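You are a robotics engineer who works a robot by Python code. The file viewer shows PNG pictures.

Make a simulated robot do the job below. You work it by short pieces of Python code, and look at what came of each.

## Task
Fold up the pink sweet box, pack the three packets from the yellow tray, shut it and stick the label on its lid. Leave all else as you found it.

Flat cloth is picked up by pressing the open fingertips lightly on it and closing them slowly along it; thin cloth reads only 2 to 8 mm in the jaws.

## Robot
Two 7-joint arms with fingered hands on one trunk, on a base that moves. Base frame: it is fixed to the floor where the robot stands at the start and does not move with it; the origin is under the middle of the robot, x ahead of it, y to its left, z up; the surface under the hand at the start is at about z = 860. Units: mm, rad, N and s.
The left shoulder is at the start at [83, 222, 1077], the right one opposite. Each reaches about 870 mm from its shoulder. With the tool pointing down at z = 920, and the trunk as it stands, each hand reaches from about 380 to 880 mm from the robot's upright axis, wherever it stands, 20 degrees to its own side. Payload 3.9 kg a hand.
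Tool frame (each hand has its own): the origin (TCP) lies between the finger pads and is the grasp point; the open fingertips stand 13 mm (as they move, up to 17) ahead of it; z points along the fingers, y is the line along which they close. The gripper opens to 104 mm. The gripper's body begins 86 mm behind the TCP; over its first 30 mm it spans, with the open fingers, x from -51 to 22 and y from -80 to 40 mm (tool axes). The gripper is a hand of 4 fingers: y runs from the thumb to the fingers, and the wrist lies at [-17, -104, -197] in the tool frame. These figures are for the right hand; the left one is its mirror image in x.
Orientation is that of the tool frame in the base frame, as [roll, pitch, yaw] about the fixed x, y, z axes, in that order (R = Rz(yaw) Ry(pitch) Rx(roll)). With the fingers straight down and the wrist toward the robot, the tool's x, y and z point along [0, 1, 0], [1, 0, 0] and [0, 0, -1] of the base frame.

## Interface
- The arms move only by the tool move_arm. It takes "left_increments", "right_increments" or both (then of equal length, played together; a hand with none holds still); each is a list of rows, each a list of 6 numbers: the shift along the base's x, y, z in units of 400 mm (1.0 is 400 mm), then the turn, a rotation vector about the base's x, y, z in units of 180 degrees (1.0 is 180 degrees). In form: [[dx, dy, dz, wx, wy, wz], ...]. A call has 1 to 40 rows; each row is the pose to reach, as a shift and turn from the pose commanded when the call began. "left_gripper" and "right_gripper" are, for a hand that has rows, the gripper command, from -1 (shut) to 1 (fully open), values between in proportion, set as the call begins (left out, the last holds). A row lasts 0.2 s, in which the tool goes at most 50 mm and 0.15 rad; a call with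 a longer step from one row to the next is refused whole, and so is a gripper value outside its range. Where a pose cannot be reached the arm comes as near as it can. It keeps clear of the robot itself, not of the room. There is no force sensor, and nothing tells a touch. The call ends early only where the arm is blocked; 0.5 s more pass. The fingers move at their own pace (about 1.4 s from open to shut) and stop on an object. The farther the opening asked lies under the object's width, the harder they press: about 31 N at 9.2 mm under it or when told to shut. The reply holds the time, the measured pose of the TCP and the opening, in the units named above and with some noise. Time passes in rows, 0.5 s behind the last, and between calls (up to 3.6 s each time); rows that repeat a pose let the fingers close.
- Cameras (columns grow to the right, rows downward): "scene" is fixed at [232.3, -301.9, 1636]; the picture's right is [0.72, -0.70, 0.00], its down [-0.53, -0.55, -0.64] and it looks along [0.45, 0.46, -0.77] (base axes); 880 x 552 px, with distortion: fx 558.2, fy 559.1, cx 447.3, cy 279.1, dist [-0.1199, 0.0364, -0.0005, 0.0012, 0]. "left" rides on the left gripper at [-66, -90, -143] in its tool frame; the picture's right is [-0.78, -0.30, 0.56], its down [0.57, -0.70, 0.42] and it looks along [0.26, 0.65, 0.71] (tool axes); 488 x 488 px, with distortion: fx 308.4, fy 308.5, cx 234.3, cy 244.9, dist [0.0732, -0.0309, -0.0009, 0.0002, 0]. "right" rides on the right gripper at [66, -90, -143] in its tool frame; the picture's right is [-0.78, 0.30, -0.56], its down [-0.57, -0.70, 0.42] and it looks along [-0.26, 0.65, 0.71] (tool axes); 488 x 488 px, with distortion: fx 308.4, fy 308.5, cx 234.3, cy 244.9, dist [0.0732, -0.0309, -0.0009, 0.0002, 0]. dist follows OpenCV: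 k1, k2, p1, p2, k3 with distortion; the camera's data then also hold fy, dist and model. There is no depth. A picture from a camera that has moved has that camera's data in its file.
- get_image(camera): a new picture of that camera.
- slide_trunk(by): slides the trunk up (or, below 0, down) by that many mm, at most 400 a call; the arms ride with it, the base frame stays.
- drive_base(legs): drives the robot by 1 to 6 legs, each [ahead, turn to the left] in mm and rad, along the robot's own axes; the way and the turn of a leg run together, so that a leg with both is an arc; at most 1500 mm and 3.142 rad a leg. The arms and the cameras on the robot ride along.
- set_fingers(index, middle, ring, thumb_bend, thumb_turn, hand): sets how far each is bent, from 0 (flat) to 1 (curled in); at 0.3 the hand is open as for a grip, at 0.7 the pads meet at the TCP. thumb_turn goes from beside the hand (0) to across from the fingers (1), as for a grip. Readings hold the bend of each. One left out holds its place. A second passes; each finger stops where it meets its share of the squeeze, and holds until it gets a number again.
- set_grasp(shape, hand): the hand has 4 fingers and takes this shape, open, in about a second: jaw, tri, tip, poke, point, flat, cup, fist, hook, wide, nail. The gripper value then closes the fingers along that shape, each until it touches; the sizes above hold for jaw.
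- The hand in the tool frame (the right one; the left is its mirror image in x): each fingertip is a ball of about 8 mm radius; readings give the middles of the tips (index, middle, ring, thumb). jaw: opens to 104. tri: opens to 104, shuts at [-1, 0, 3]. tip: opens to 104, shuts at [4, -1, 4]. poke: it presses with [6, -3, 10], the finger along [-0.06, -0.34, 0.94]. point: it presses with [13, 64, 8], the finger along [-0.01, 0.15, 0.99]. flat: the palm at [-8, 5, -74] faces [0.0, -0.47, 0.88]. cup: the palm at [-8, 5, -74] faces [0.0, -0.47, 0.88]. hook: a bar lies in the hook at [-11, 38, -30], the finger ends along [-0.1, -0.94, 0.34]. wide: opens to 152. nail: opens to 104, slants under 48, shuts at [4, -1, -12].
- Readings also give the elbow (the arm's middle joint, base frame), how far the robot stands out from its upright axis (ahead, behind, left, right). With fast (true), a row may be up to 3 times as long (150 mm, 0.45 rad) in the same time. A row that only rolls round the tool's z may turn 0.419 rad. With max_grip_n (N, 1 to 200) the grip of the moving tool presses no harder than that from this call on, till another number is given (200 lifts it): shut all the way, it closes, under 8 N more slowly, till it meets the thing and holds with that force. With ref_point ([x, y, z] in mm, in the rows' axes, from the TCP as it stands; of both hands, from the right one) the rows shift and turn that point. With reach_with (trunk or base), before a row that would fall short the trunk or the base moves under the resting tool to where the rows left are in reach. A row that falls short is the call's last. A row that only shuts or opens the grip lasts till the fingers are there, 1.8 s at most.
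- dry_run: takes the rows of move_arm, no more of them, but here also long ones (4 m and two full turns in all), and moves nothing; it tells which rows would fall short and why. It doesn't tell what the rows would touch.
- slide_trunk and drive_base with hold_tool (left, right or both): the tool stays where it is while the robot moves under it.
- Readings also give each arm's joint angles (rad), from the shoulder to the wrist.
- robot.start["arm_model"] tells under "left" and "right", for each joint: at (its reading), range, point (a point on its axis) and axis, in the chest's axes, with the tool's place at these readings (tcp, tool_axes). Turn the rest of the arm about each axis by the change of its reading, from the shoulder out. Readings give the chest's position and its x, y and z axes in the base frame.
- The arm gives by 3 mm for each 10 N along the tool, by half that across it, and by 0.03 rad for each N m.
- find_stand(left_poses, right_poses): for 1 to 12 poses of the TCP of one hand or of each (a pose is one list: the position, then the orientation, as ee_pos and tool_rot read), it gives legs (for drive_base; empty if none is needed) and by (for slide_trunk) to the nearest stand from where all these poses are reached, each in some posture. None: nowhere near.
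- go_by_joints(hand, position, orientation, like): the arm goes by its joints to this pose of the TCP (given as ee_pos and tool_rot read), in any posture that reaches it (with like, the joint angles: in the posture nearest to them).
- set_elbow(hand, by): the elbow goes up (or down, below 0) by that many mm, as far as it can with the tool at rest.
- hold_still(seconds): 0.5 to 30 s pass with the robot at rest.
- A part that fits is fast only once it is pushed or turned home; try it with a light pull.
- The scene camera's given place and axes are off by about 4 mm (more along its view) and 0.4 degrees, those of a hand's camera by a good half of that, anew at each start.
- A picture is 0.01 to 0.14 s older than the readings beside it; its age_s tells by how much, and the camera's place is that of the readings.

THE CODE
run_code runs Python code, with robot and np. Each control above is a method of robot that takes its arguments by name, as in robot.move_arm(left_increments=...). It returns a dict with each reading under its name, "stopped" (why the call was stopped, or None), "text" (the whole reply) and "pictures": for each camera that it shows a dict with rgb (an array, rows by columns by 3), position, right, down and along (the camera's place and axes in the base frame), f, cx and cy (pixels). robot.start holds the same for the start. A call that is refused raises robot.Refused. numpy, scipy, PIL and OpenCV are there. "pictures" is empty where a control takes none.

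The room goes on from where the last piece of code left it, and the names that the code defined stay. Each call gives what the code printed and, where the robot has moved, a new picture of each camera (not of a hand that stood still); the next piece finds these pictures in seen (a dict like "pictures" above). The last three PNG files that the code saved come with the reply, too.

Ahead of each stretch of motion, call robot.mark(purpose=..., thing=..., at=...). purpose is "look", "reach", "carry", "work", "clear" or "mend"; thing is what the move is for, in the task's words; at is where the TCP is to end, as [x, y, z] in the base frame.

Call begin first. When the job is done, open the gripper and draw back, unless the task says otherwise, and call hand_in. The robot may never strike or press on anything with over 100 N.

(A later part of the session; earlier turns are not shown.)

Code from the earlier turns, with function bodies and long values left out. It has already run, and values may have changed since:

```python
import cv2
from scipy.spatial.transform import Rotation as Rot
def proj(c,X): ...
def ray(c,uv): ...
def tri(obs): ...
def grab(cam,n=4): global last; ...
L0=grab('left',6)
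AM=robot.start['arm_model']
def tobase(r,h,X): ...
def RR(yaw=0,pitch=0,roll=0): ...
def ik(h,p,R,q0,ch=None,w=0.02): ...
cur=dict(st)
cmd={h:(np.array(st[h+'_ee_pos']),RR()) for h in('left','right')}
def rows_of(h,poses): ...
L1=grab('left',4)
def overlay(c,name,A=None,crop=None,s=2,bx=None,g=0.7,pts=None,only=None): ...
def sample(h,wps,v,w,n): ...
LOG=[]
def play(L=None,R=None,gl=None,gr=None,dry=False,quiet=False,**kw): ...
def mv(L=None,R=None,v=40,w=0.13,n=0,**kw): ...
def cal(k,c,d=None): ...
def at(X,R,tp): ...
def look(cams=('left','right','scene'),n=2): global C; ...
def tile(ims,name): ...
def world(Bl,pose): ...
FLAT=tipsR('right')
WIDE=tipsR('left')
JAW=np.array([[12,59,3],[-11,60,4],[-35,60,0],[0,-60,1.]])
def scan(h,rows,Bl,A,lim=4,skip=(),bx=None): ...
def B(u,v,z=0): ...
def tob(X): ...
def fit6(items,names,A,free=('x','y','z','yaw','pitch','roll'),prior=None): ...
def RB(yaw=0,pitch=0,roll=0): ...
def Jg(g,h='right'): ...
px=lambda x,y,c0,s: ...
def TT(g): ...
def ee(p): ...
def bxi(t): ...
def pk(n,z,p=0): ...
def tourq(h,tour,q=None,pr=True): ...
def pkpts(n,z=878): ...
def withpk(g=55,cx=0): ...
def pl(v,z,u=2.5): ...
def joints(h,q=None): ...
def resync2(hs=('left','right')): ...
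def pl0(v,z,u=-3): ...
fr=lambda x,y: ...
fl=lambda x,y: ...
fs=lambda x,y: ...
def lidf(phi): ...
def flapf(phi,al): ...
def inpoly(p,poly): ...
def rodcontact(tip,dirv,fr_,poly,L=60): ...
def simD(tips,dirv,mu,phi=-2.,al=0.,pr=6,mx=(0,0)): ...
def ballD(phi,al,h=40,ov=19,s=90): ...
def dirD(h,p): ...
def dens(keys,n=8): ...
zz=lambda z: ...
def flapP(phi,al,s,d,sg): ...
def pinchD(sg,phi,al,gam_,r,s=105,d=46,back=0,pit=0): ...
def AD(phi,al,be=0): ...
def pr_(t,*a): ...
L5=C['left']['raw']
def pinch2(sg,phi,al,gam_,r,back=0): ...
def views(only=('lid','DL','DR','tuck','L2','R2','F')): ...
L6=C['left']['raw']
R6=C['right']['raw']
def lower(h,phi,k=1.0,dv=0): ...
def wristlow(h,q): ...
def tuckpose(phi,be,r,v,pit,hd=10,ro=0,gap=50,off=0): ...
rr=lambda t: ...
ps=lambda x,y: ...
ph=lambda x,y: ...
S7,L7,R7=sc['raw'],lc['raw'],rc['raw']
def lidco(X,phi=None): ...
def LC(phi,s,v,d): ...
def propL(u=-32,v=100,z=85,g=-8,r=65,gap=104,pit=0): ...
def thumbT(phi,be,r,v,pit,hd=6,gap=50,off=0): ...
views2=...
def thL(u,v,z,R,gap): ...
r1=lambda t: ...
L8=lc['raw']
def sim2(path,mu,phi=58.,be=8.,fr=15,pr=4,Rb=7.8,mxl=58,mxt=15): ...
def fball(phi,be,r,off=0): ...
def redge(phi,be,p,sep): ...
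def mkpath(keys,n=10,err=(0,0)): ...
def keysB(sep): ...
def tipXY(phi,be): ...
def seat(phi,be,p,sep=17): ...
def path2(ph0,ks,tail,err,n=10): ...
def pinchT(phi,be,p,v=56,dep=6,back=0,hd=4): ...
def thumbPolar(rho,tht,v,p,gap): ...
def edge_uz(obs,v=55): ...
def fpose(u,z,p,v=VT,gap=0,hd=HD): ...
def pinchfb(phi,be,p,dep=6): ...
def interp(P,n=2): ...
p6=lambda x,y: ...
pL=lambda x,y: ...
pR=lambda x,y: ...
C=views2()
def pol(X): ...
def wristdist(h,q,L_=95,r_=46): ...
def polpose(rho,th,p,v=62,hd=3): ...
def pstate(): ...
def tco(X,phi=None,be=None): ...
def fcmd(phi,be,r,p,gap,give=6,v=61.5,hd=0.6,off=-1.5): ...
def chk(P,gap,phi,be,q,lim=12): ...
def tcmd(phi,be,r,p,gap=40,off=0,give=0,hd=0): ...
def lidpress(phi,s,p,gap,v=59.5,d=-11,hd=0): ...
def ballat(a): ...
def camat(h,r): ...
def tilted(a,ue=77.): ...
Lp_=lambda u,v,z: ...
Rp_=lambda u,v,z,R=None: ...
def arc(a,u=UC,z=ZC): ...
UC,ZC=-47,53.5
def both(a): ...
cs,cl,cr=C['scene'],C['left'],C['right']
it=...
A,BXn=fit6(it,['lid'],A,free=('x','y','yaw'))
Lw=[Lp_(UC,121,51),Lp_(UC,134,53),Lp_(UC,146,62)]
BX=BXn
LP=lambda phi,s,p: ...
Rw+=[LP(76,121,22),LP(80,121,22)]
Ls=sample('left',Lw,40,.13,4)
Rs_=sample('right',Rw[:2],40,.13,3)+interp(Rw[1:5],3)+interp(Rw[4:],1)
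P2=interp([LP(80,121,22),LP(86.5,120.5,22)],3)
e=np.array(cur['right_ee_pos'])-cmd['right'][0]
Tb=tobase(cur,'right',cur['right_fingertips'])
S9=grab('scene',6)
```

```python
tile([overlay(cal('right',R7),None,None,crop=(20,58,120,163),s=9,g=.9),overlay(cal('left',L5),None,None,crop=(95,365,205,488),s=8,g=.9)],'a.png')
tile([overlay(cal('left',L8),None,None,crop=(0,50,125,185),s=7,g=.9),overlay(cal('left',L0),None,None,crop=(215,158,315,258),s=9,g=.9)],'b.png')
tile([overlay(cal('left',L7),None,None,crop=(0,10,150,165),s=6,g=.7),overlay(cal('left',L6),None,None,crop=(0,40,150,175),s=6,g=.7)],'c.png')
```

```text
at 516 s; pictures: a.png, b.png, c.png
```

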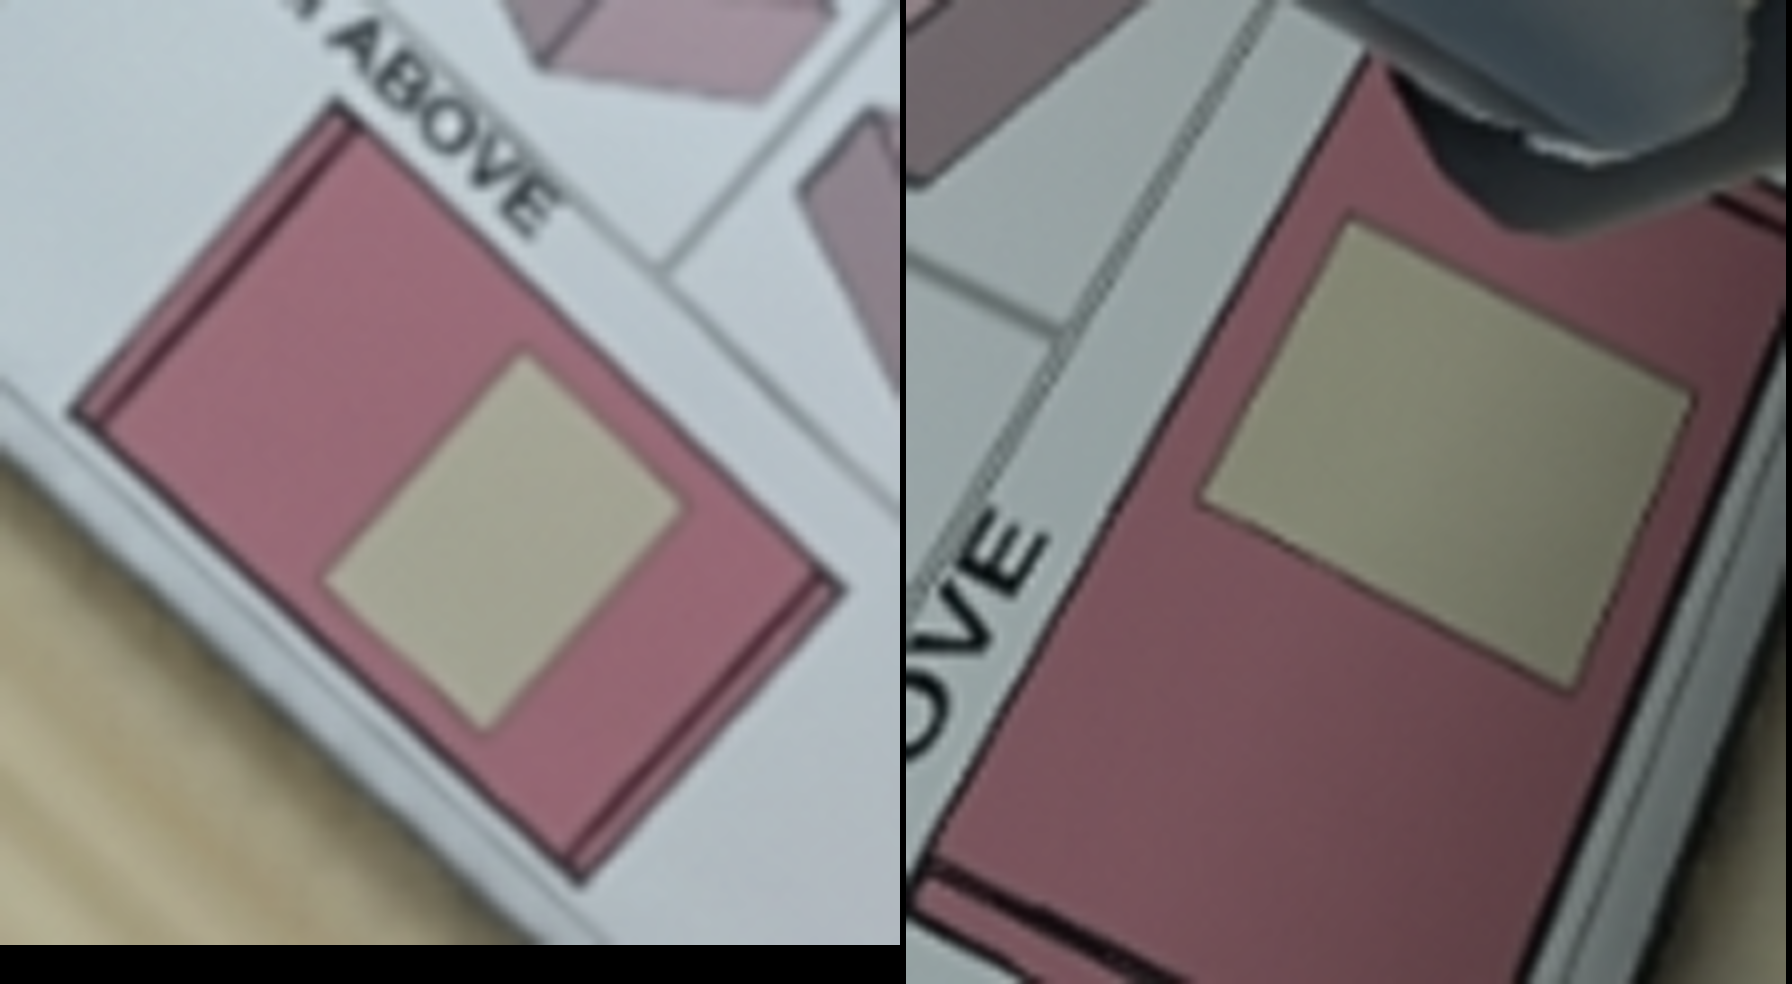

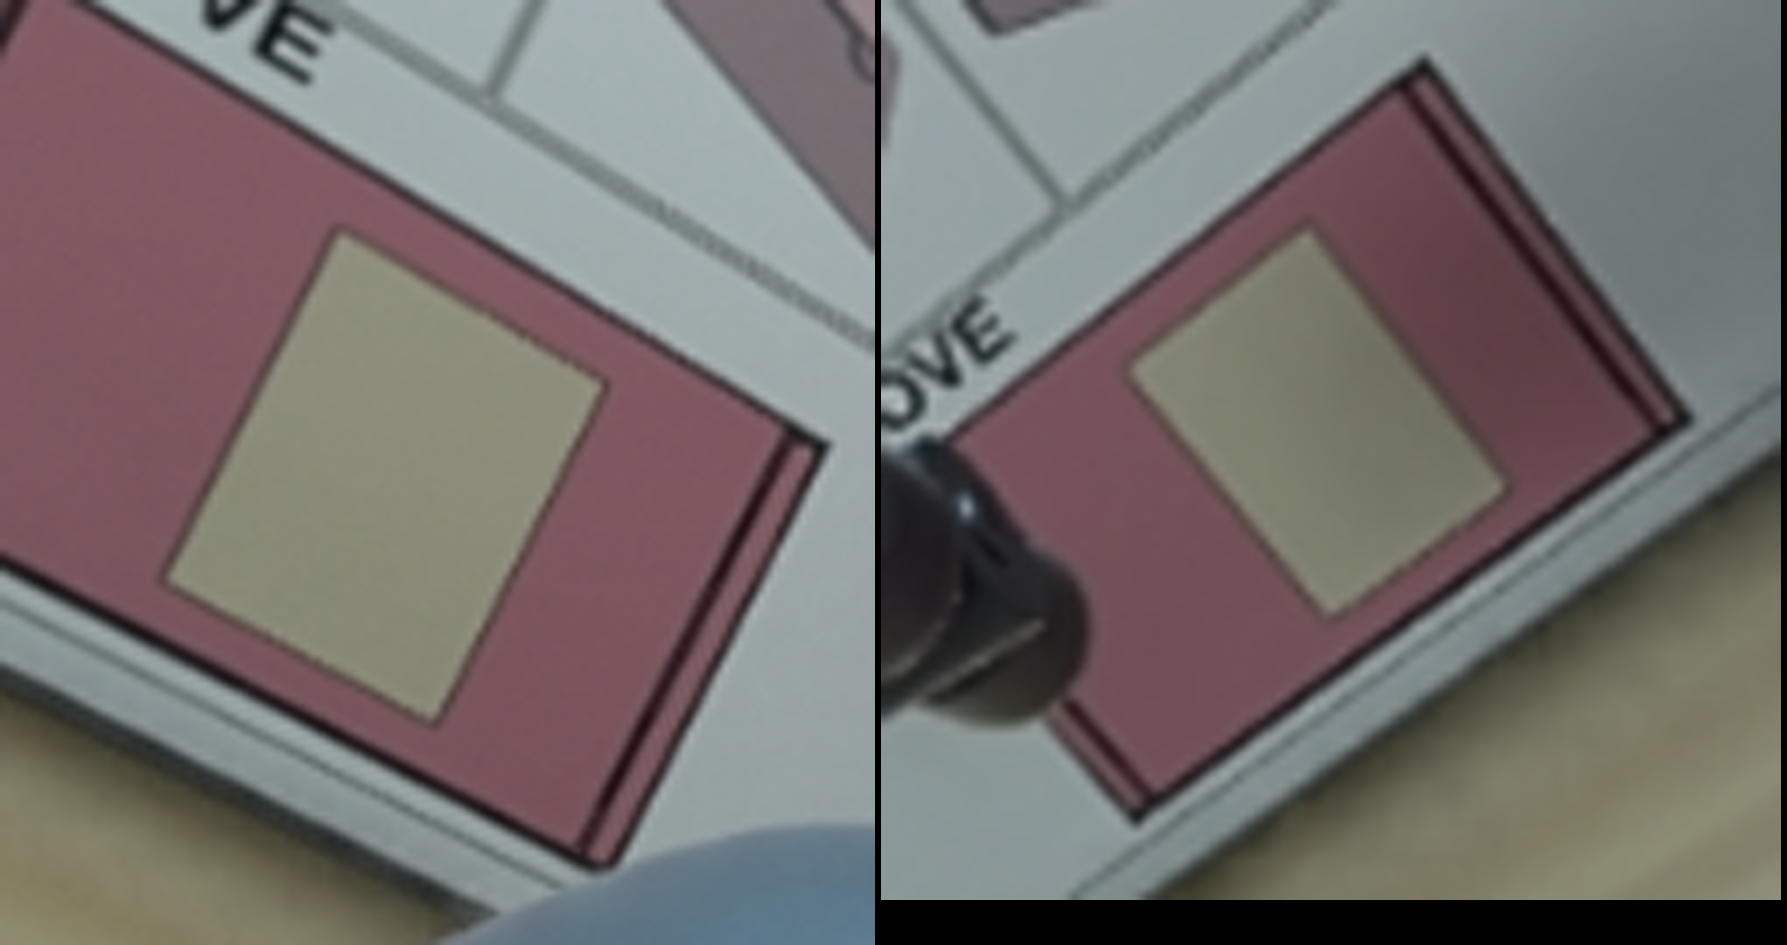

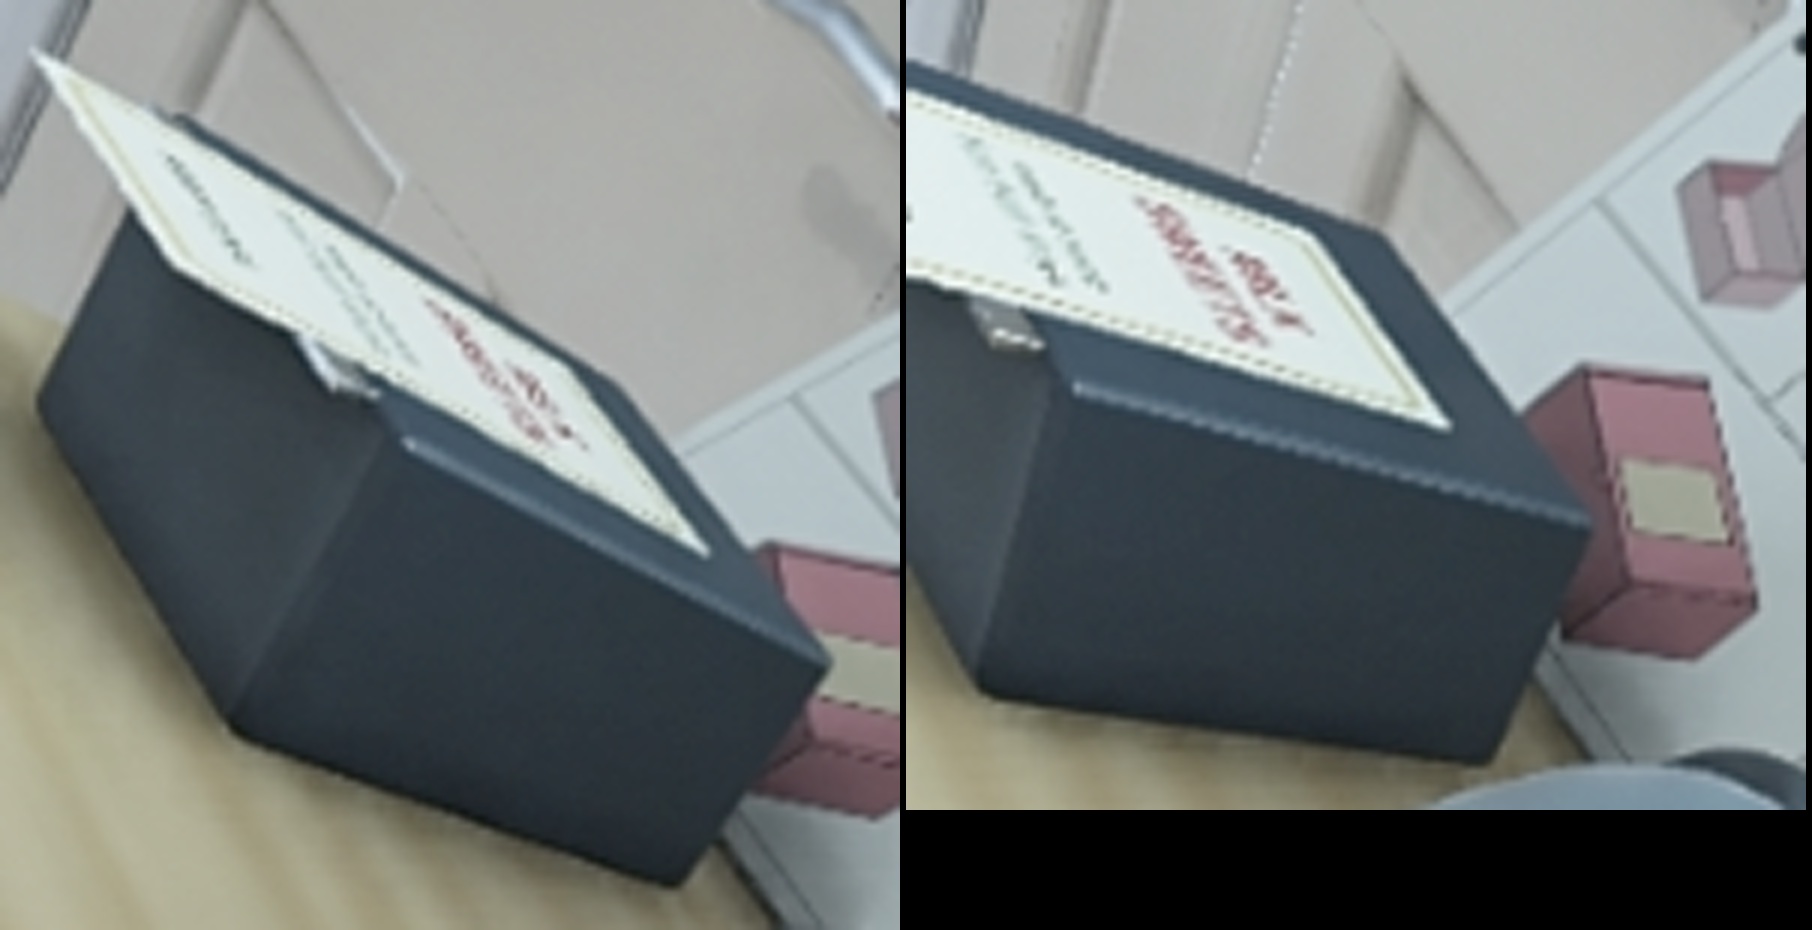

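```python
def nrm(c,uv):
    d=ray(c,np.array(uv));Rc=np.array([c['right'],c['down'],c['along']]);d=d@Rc.T;return (d[:,:2]/d[:,2:]).astype(np.float64)
dst=np.array([[76.7,118.4],[76.7,-118.4],[-76.7,-118.4],[-76.7,118.4]])
def rect(c,outl,lab,c0,s,ox=0):
    a=nrm(c,[px(x-ox,y,c0,s) for x,y in outl]);b=nrm(c,[px(x-ox,y,c0,s) for x,y in lab])
    Hm=cv2.getPerspectiveTransform((a*100).astype(np.float32),dst.astype(np.float32));o=cv2.perspectiveTransform(b[None]*100,Hm)[0];print(o.round(1).tolist(),o.mean(0).round(1))
rect(cal('right',R7),[(336,100),(845,590),(583,884),(72,412)],[(527,347),(686,509),(486,739),(320,580)],(20,58),9)
sc=cal('scene',S9)
rect(sc,[(1240,243),(1589,490),(1472,770),(1141,518)],[(1371,379),(1482,458),(1399,672),(1291,593)],(385,155),9,996)
c7=cal('left',L7);c6=cal('left',L6)
S_=lambda x,y:(sc,px(x,y,(260,140),9));A7=lambda x,y:(c7,px(x,y,(0,10),6));A6=lambda x,y:(c6,px(x-906,y,(0,40),6))
LB={}
for n,o in dict(NL=[S_(78,441),A7(30,47)],NR=[S_(276,617),A7(172,266)],FR=[S_(715,354),A7(711,556),A6(1451,430)],FL=[S_(512,195),A7(572,368),A6(1308,234)],
   dTFR=[S_(472,588),A7(408,446),A6(1076,388)],dTBR=[S_(868,355),A7(830,662),A6(1591,522)],dBFR=[S_(527,828),A7(234,730),A6(980,692)],lip=[S_(410,585),A7(337,392),A6(997,348)],dTFL=[S_(160,332),A7(180,115)],dTBL=[S_(546,114),A7(618,385),A6(1382,232)]).items():
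    X,e=tri(o);LB[n]=X;print(n,X.round(1),e)
for a,b in(('NL','NR'),('FL','FR'),('NL','FL'),('NR','FR')): print(a,b,np.linalg.norm(LB[a]-LB[b]).round(1))
```

```text
[[59.6, 17.7], [56.9, -58.8], [-60.8, -59.4], [-59.3, 19.1]] [ -0.9 -20.3]
[[58.4, 17.6], [58.5, -57.5], [-58.3, -59.1], [-59.4, 16.5]] [ -0.2 -20.6]
NL [547.5 515.1 939.6] [0.4, 0.4]
NR [547.3 439.1 938.7] [0.7, 0.7]
FR [661.3 440.4 939.1] [0.9, 0.8, 1.1]
FL [660.9 515.1 940.3] [1.2, 1.1, 2.1]
dTFR [582.7 420.  935.8] [0.6, 0.5, 0.6]
dTBR [685.8 419.5 936.9] [1.3, 0.8, 1.1]
dBFR [580.4 418.9 867.5] [1.4, 1.0, 0.8]
lip [574.2 431.  934.5] [1.0, 0.9, 1.3]
dTFL [580.5 534.  938.8] [0.1, 0.1]
dTBL [686.2 536.4 938. ] [0.4, 0.7, 1.0]
NL NR 76.0
FL FR 74.8
NL FL 113.3
NR FR 114.0
at 516 s; pictures: none, as the robot has not moved
```

```python
print(AM['left']['range'])
print([(r['t'],np.round(r['left_joint angles'],2).tolist(),np.round(r['left_ee_pos']).tolist()) for r in LOG[::14]])
ch=np.array(cur['chest position']);qL=np.array(cur['left_joint angles'])
def sols(h,P,n=40,seed=0):
    rg=np.array(AM[h]['range']);rs=np.random.RandomState(seed);out=[]
    for i in range(n):
        q0=rg[:,0]+(rg[:,1]-rg[:,0])*rs.rand(7);q0[:4]=[1.0,.8,-1.3,1.7]+rs.randn(4)*.3
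        q,e1,e2=ik(h,*P,q0,ch,w=.002)
        if e1<1 and e2<.5: out.append(q)
    return out
for p in (50,60):
    P=at([555,477,938],RR(0,p),[0,0,3]);o=sols('left',P,16)
    for q in sorted(o,key=lambda q:(q[5]>0,q[2])): print(p,q.round(2),wristlow('left',q),joints('left',q)[1][3].round())
```

```text
[[-1.15192, 2.96706], [-0.40143, 2.56563], [-2.56563, 2.56563], [0.03491, 2.51327], [-2.86234, 2.86234], [-2.00713, 2.00713], [-3.00197, 3.00197]]
[(10.8, [0.6, 0.73, -0.63, 1.83, 1.4, -1.32, -0.74], [525.0, 78.0, 899.0]), (45.7, [0.69, 0.62, -0.8, 1.69, 1.33, -1.18, -0.72], [357.0, 19.0, 856.0]), (90.7, [0.76, 0.87, -1.41, 2.33, 0.21, -1.46, 1.56], [247.0, 26.0, 884.0]), (141.8, [-0.26, 1.63, -0.13, 2.3, 1.99, -0.89, -1.18], [169.0, 273.0, 885.0]), (172.8, [0.29, 0.83, -0.29, 1.67, 2.26, -1.21, -1.39], [324.0, 124.0, 940.0]), (199.4, [0.25, 1.06, -0.38, 2.08, 2.09, -1.2, -1.65], [243.0, 112.0, 939.0]), (232.4, [0.59, 1.06, -0.64, 2.18, 1.65, -1.28, -0.92], [268.0, 106.0, 948.0]), (263.9, [0.54, 1.04, -0.7, 2.01, 1.59, -1.16, -0.97], [303.0, 134.0, 886.0]), (291.7, [0.5, 0.63, -0.26, 1.25, 2.36, -1.49, -1.5], [368.0, 116.0, 951.0]), (313.7, [0.5, 0.65, -0.31, 1.3, 2.32, -1.43, -1.48], [366.0, 102.0, 944.0]), (346.7, [0.81, 0.86, -0.79, 1.47, 1.72, -1.35, -1.21], [396.0, 175.0, 877.0]), (375.6, [0.3, 1.32, -0.27, 1.89, 2.09, -0.82, -0.86], [555.0, 245.0, 1012.0]), (405.0, [0.39, 1.43, -0.18, 1.92, 2.17, -0.9, -0.72], [556.0, 246.0, 1010.0]), (440.7, [1.39, 0.91, -1.88, 1.21, 0.7, 0.59, 2.27], [580.0, 64.0, 944.0]), (474.2, [1.38, 0.67, -2.05, 0.74, 0.63, 1.01, 2.42], [586.0, 72.0, 939.0]), (507.1, [1.27, 1.22, -1.9, 1.6, 0.55, 0.7, 2.08], [442.0, 116.0, 907.0])]
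50 [ 1.06  1.57 -1.64  1.33 -1.47 -0.53 -2.94] (np.float64(77.6), array([336., 493., 987.])) [  49.  491. 1173.]
50 [ 0.89  1.56 -1.4   1.33 -1.54 -0.47 -2.95] (np.float64(78.2), array([336., 493., 987.])) [  40.  495. 1159.]
50 [ 0.88  1.56 -1.39  1.33 -1.54 -0.47 -2.95] (np.float64(78.2), array([336., 493., 987.])) [  40.  495. 1158.]
50 [ 0.62  1.52 -1.02  1.32 -1.67 -0.37 -2.94] (np.float64(77.5), array([336., 493., 987.])) [  27.  499. 1133.]
50 [ 0.22  1.3  -0.23  1.44 -2.85 -0.   -2.11] (np.float64(29.2), array([336., 493., 987.])) [-1.000e+00  4.960e+02  1.065e+03]
50 [ 0.22  1.3  -0.23  1.44 -2.85 -0.   -2.11] (np.float64(29.2), array([336., 493., 987.])) [-1.000e+00  4.960e+02  1.065e+03]
50 [ 0.22  1.3  -0.23  1.44 -2.85 -0.   -2.11] (np.float64(29.2), array([336., 493., 987.])) [-1.000e+00  4.960e+02  1.065e+03]
50 [ 0.12  0.89 -0.09  1.52  0.18 -0.09  0.72] (np.float64(40.9), array([336., 493., 987.])) [ -8. 443. 960.]
50 [ 0.12  0.85 -0.05  1.57  0.4  -0.14  0.46] (np.float64(56.8), array([336., 493., 986.])) [ -8. 437. 953.]
50 [ 0.22  0.46  0.33  1.65  0.85 -0.52 -0.41] (np.float64(60.5), array([336., 493., 986.])) [ 25. 356. 898.]
50 [ 0.29  0.32  0.47  1.65  0.84 -0.65 -0.58] (np.float64(48.7), array([336., 493., 986.])) [ 46. 319. 889.]
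50 [ 1.81  1.37 -2.55  1.65  2.31  0.83 -0.15] (np.float64(82.3), array([336., 493., 986.])) [ 105.  446. 1248.]
50 [ 1.18  1.59 -1.67  1.68  2.25  0.57 -0.44] (np.float64(58.1), array([336., 493., 986.])) [  49.  489. 1190.]
50 [ 1.08  1.6  -1.54  1.68  2.26  0.54 -0.48] (np.float64(55.6), array([336., 493., 986.])) [  44.  492. 1182.]
50 [ 0.81  1.59 -1.2   1.68  2.28  0.47 -0.58] (np.float64(48.9), array([336., 493., 986.])) [  31.  497. 1162.]
50 [ 0.22  1.34 -0.28  1.55  2.85  0.11 -1.49] (np.float64(28.6), array([336., 493., 986.])) [  -2.  498. 1075.]
60 [ 0.99  1.5  -1.64  1.28 -1.42 -0.78 -2.99] (np.float64(42.9), array([331., 493., 948.])) [  57.  489. 1153.]
60 [ 0.52  1.44 -0.95  1.27 -1.67 -0.59 -2.99] (np.float64(43.4), array([331., 493., 948.])) [  27.  497. 1106.]
60 [ 0.52  1.44 -0.95  1.27 -1.67 -0.59 -2.99] (np.float64(43.4), array([331., 493., 948.])) [  27.  497. 1106.]
60 [ 0.51  1.44 -0.95  1.27 -1.68 -0.59 -2.99] (np.float64(43.4), array([331., 493., 948.])) [  27.  497. 1105.]
60 [ 0.13  1.06 -0.03  1.38 -2.85 -0.16 -2.36] (np.float64(-0.5), array([331., 493., 948.])) [ -10.  473. 1003.]
60 [ 0.13  1.06 -0.03  1.38 -2.85 -0.16 -2.36] (np.float64(-0.5), array([331., 493., 948.])) [ -10.  473. 1003.]
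60 [ 0.13  1.06 -0.03  1.38 -2.85 -0.16 -2.36] (np.float64(-0.5), array([331., 493., 948.])) [ -10.  473. 1003.]
60 [ 0.1   1.    0.06  1.5   2.85 -0.07 -1.86] (np.float64(-12.6), array([331., 493., 948.])) [-15. 464. 987.]
60 [ 0.14  0.53  0.28  1.63  1.21 -0.27 -0.68] (np.float64(4.1), array([331., 493., 948.])) [  3. 373. 900.]
60 [ 1.01  1.54 -1.57  1.65  2.08  0.79 -0.34] (np.float64(26.9), array([331., 493., 948.])) [  53.  490. 1164.]
60 [ 0.8   1.53 -1.3   1.65  2.05  0.72 -0.39] (np.float64(23.1), array([331., 493., 948.])) [  40.  495. 1146.]
60 [ 0.55  1.49 -0.97  1.65  2.01  0.63 -0.46] (np.float64(18.2), array([331., 493., 948.])) [  25.  499. 1122.]
60 [ 0.33  1.4  -0.65  1.64  1.97  0.51 -0.55] (np.float64(12.2), array([331., 493., 948.])) [   8.  499. 1089.]
60 [0.11 0.72 0.02 1.53 0.45 0.04 0.27] (np.float64(33.3), array([331., 493., 948.])) [ -9. 411. 926.]
at 516 s; pictures: none, as the robot has not moved
```

```python
print(FLAT,WIDE,JAW)
LGX=np.array([555.5,477.0,943.0]);RG=RR(0,58);PIN=[0,0,3.5]
Lpre=at(LGX+[-45,0,8],RG,PIN)
from scipy.spatial.transform import Slerp
sl=Slerp([0,1],Rot.from_matrix([cmd['left'][1],RG]))
print(np.degrees(Rot.from_matrix(RG@cmd['left'][1].T).magnitude()))
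Lw=[(np.array([440,185,950.]),sl(.12).as_matrix()),(np.array([462,320,990.]),sl(.55).as_matrix()),(np.array([485,430,975.]),sl(.9).as_matrix()),Lpre]
Ls=sample('left',Lw,40,.12,14)
qL=np.array(cur['left_joint angles'])
for l in Ls:
    qL,e1,e2=ik('left',*l,qL,ch);W_=world(Jg(60,'left'),l)[0];print(l[0].round(),qL.round(2),round(e1,1),wristlow('left',qL),(W_[:,2]-W_[:,3]).min().round())
t=robot.dry_run(left_increments=[[float(v) for v in r] for r in rows_of('left',Ls)]);print(t['text'])
```

```text
[[ 16.2  94.9 -23.5]
 [-10.6 106.  -18.8]
 [-38.6  96.4 -24.5]
 [ 42.1  55.7 -46.9]] [[ 15.   83.2 -15.3]
 [-10.7  83.5 -12.9]
 [-36.5  82.8 -15.9]
 [  1.  -84.6 -14.4]] [[ 12.  59.   3.]
 [-11.  60.   4.]
 [-35.  60.   0.]
 [  0. -60.   1.]]
97.01831188116358
[440. 167. 936.] [ 1.32  1.38 -1.92  1.66  0.47  0.7   2.09] 0.0 (np.float64(55.2), array([ 394.,  373., 1005.])) 900.0
[441. 192. 952.] [ 1.34  1.49 -1.9   1.75  0.45  0.61  2.04] 0.0 (np.float64(79.1), array([ 376.,  390., 1030.])) 920.0
[445. 215. 959.] [ 1.32  1.57 -1.86  1.81  0.47  0.53  1.95] 0.0 (np.float64(92.2), array([ 360.,  402., 1044.])) 930.0
[448. 237. 965.] [ 1.29  1.65 -1.81  1.87  0.52  0.44  1.83] 0.0 (np.float64(103.9), array([ 345.,  413., 1055.])) 941.0
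[452. 259. 972.] [ 1.24  1.71 -1.74  1.93  0.62  0.36  1.65] 0.0 (np.float64(115.0), array([ 331.,  422., 1064.])) 950.0
[456. 282. 979.] [ 1.17  1.77 -1.64  2.    0.83  0.27  1.39] 0.0 (np.float64(128.5), array([ 318.,  430., 1070.])) 954.0
[459. 304. 985.] [ 1.13  1.82 -1.56  2.06  1.2   0.2   0.98] 0.0 (np.float64(151.8), array([ 305.,  437., 1075.])) 958.0
[463. 327. 989.] [ 1.18  1.86 -1.55  2.1   1.68  0.18  0.46] 0.1 (np.float64(181.2), array([ 294.,  444., 1074.])) 959.0
[468. 349. 986.] [ 1.22  1.87 -1.58  2.09  2.01  0.22  0.08] 0.0 (np.float64(146.2), array([ 285.,  449., 1064.])) 953.0
[473. 372. 983.] [ 1.23  1.88 -1.6   2.08  2.15  0.31 -0.13] 0.0 (np.float64(125.2), array([ 278.,  454., 1052.])) 947.0
[478. 394. 980.] [ 1.21  1.87 -1.62  2.07  2.19  0.42 -0.25] 0.0 (np.float64(108.5), array([ 273.,  460., 1038.])) 942.0
[482. 417. 977.] [ 1.19  1.85 -1.64  2.04  2.2   0.54 -0.33] 0.0 (np.float64(92.3), array([ 270.,  465., 1022.])) 937.0
[491. 444. 969.] [ 1.15  1.8  -1.67  1.98  2.17  0.67 -0.37] 0.0 (np.float64(72.2), array([ 274.,  476., 1000.])) 927.0
[508. 477. 953.] [ 1.1   1.7  -1.68  1.85  2.11  0.8  -0.37] 0.0 (np.float64(45.8), array([286., 493., 969.])) 910.0
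every row is in reach
left fingertips at the last pose, as now bent (base frame): [[540.0, 465.0, 1002.0], [543.0, 488.0, 1002.0], [540.0, 512.0, 1004.0], [476.0, 477.0, 902.0]]
at 518 s; pictures: scene
```

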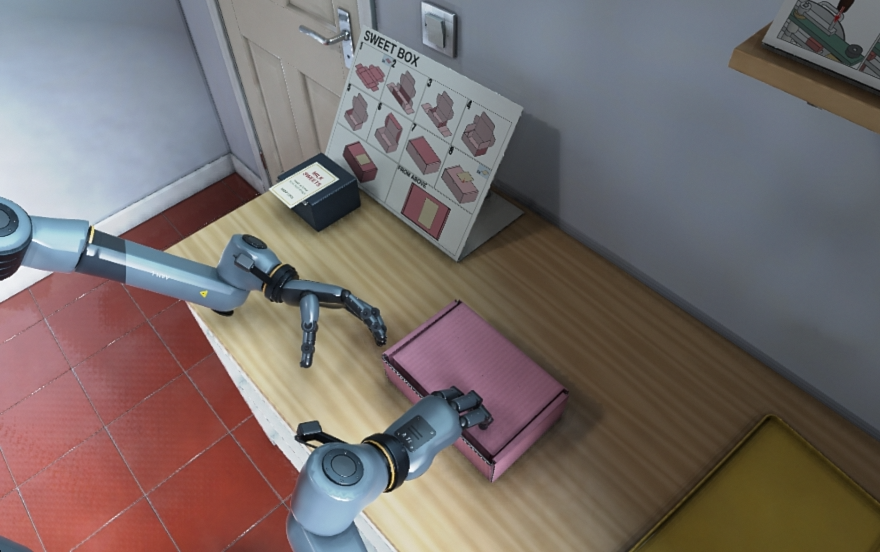

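```python
RW=RB(45,0)
Rw=[(cmd['right'][0]+[0,0,30],cmd['right'][1]),(B(-60,-85,125),RB(18,12)),(B(-15,-160,150),RW)]
Rs_=interp([cmd['right'],Rw[0]],2)+sample('right',Rw,40,.13,10)[2:]
Ls=sample('left',Lw,40,.12,15)
scan('right',Rs_[1:],Jg(70),AD(90,88,88),lim=4)
assert play(L=Ls,R=Rs_,dry=True)
robot.mark(purpose='reach',thing='label',at=[float(x) for x in Lpre[0]])
play(L=Ls,R=Rs_,gl=36)
ch=np.array(cur['chest position']);print(wristlow('left',np.array(cur['left_joint angles'])),cur['left_elbow'])
look();A['lid']=90+90-A['B'];views2()
```

```text
every row is in reach
Traceback (most recent call last):
  File "code463", line 8, in <module>
    play(L=Ls,R=Rs_,gl=36)
    ~~~~^^^^^^^^^^^^^^^^^^
  File "code13", line 24, in play
    r=robot.move_arm(**a,**kw); upd(r); LOG.append(r)
Refused: row 3 steps farther than a row can; nothing moved
at 520 s; pictures: scene
```

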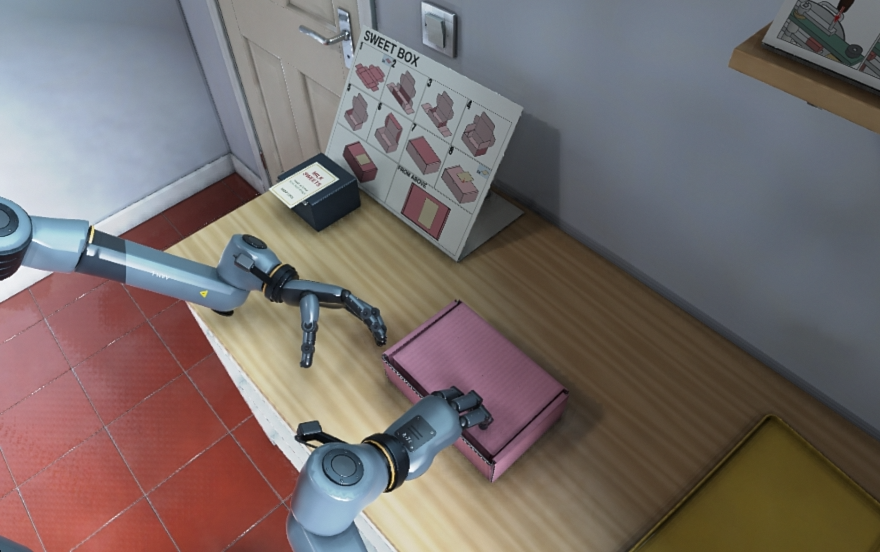

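```python
Rs_=interp([cmd['right'],Rw[0]],2)+interp(Rw[:2],4)+interp(Rw[1:],5)
scan('right',Rs_[1:],Jg(70),AD(90,88,88),lim=4)
robot.mark(purpose='reach',thing='label',at=[float(x) for x in Lpre[0]])
play(L=Ls,R=Rs_,gl=36)
ch=np.array(cur['chest position']);print(wristlow('left',np.array(cur['left_joint angles'])),cur['left_elbow'])
look();A['lid']=90+90-A['B'];views2()
```

```text
t 524.0 stopped None chest [-139.3, -0.6, 1139.5]
left [506.4, 475.8, 955.3] err [-1.1 -1.2  2.4] [ 0.001 -0.004  0.003] gap 36.6 jaw q [0.99, 1.71, -1.56, 1.86, 2.11, 0.78, -0.39]
    tips [[-9.5, 25.8, 3.5], [11.0, 26.2, 3.9], [31.8, 26.1, 1.0], [-0.2, -26.9, 2.4]] bend [0.56, 0.56, 0.56, 0.56, 1.0]
    base [[523.0, 466.3, 975.4], [523.5, 486.8, 975.5], [520.9, 507.6, 977.0], [494.3, 475.6, 931.2]]
right [524.9, -196.7, 1013.3] err [-0.6 -1.8  0.9] [-0.005 -0.    -0.004] gap 68.6 jaw q [1.18, 1.15, -0.91, 1.64, 1.59, -1.1, -0.04]
    tips [[11.0, 42.6, 3.2], [-11.8, 41.6, 3.8], [-33.2, 43.7, 0.4], [-0.6, -42.5, 3.1]] bend [0.43, 0.43, 0.43, 0.44, 0.99]
    base [[548.5, -159.6, 1009.9], [563.3, -176.9, 1009.4], [579.5, -191.1, 1012.9], [494.3, -226.2, 1010.4]]
(np.float64(46.6), array([284., 493., 971.])) [11.7, 498.6, 1191.7]
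at 524 s; pictures: scene, right, left, s.png, a.png
```

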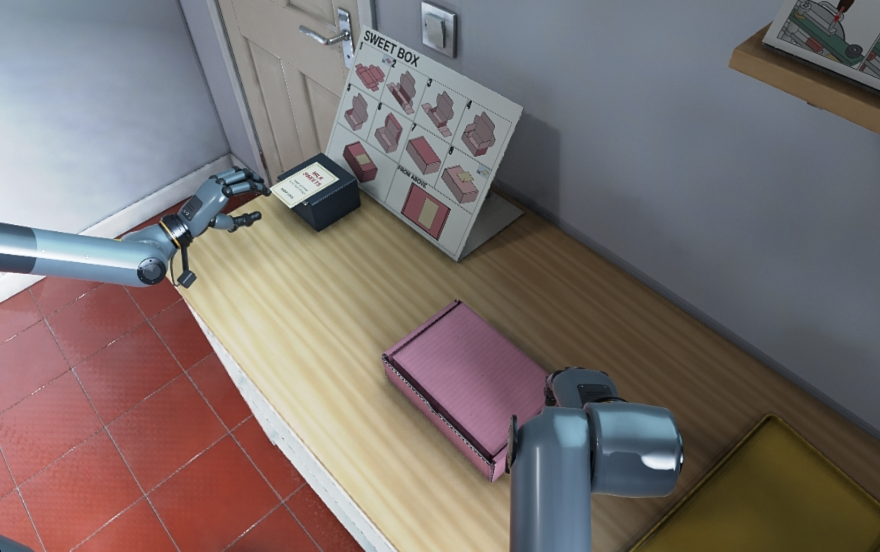

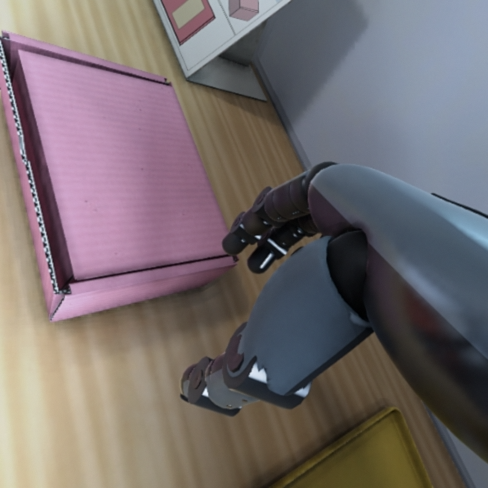

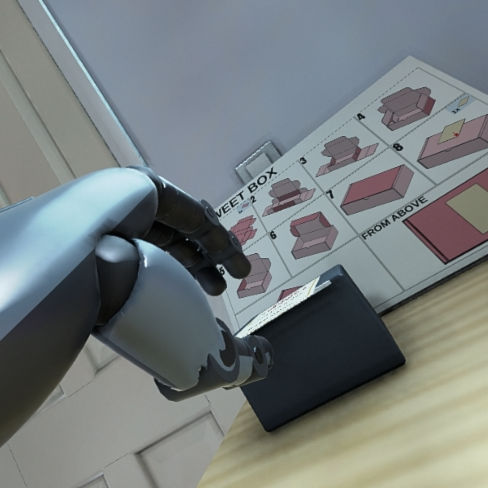

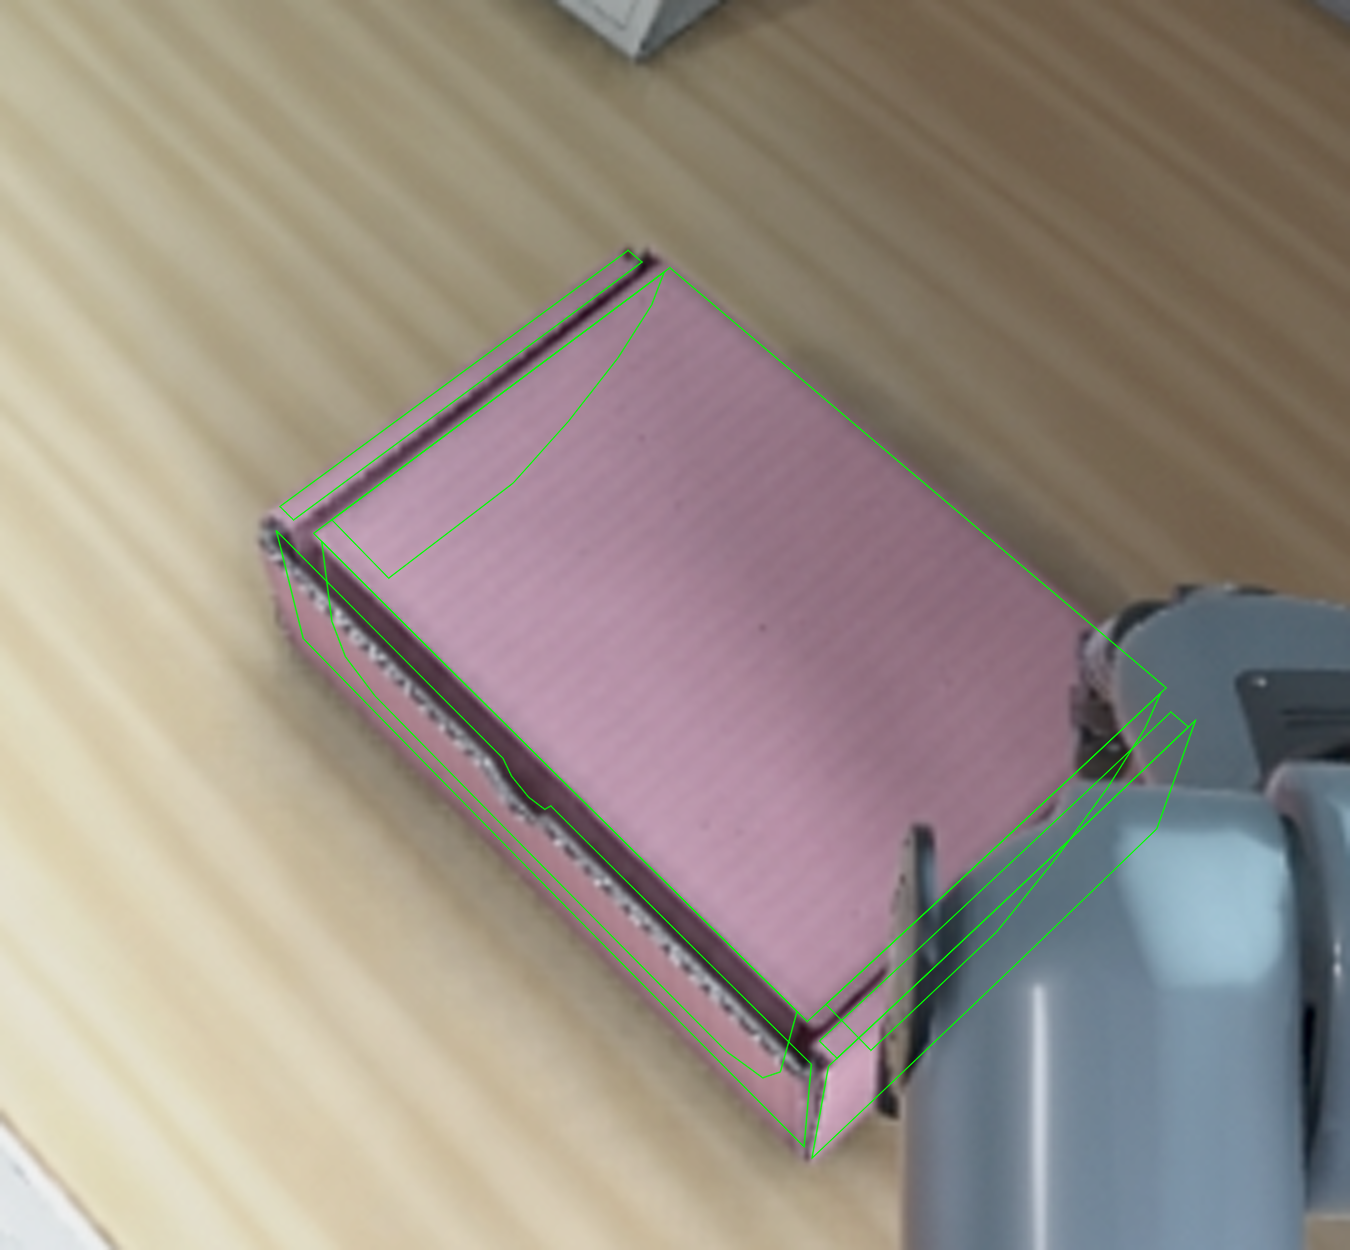

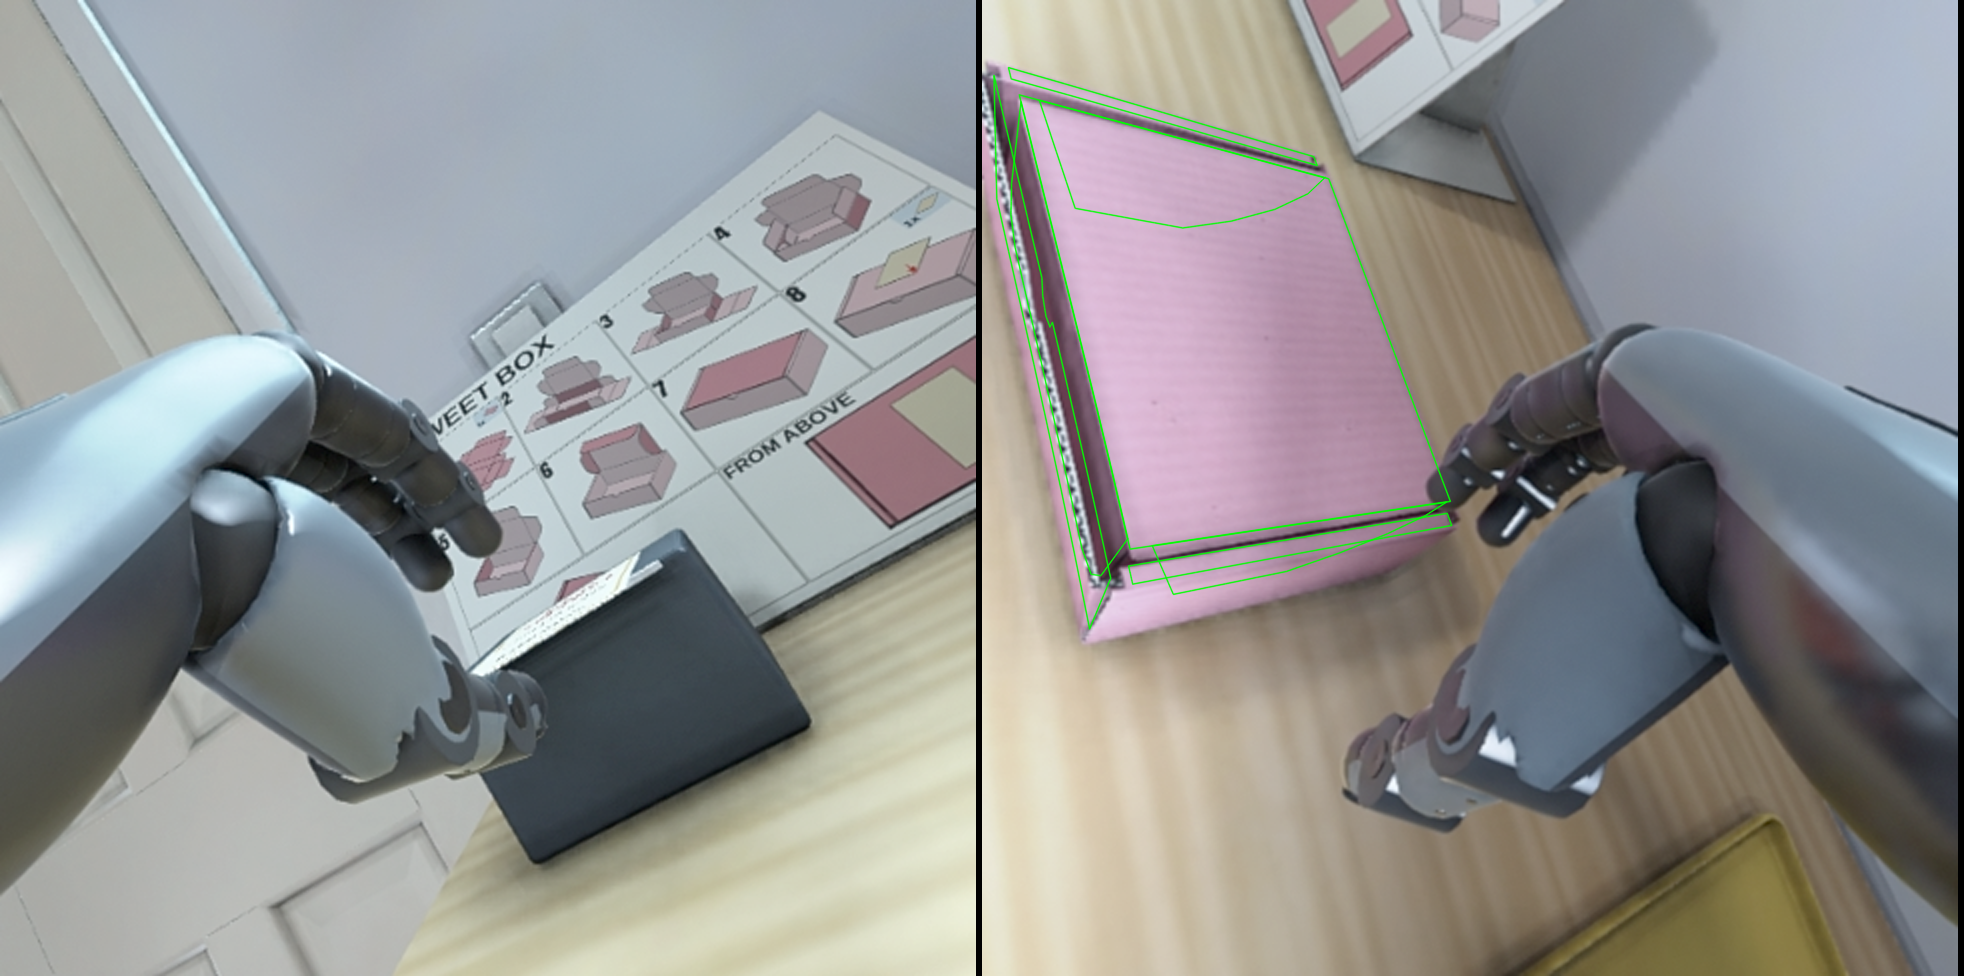

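```python
L10=grab('left',4);cl=cal('left',L10);R10=C['right'].get('raw');S10=C['scene'].get('raw')
pts=np.array([LB[k] for k in('NL','NR','FR','FL','dTFR','dTBR','dBFR','lip','dTFL')])
overlay(cl,'z.png',None,crop=(215,250,365,360),s=12,g=.9,pts=pts)
print((proj(cl,pts)-[215,250]+.5)*12,cl['position'])
```

```text
[[ 119.90690178 1133.9475091 ]
 [1209.79891589  459.31082268]
 [1288.78419828  271.35636343]
 [ 559.42785195  724.10065352]
 [1543.93056908  253.30800414]
 [1523.41472052  135.72912375]
 [2315.29807849 1257.7529973 ]
 [1397.89222983  383.35698509]
 [  81.68073637 1127.62192515]] [340.67895937 410.81928208 955.00744871]
at 524 s; pictures: z.png
```

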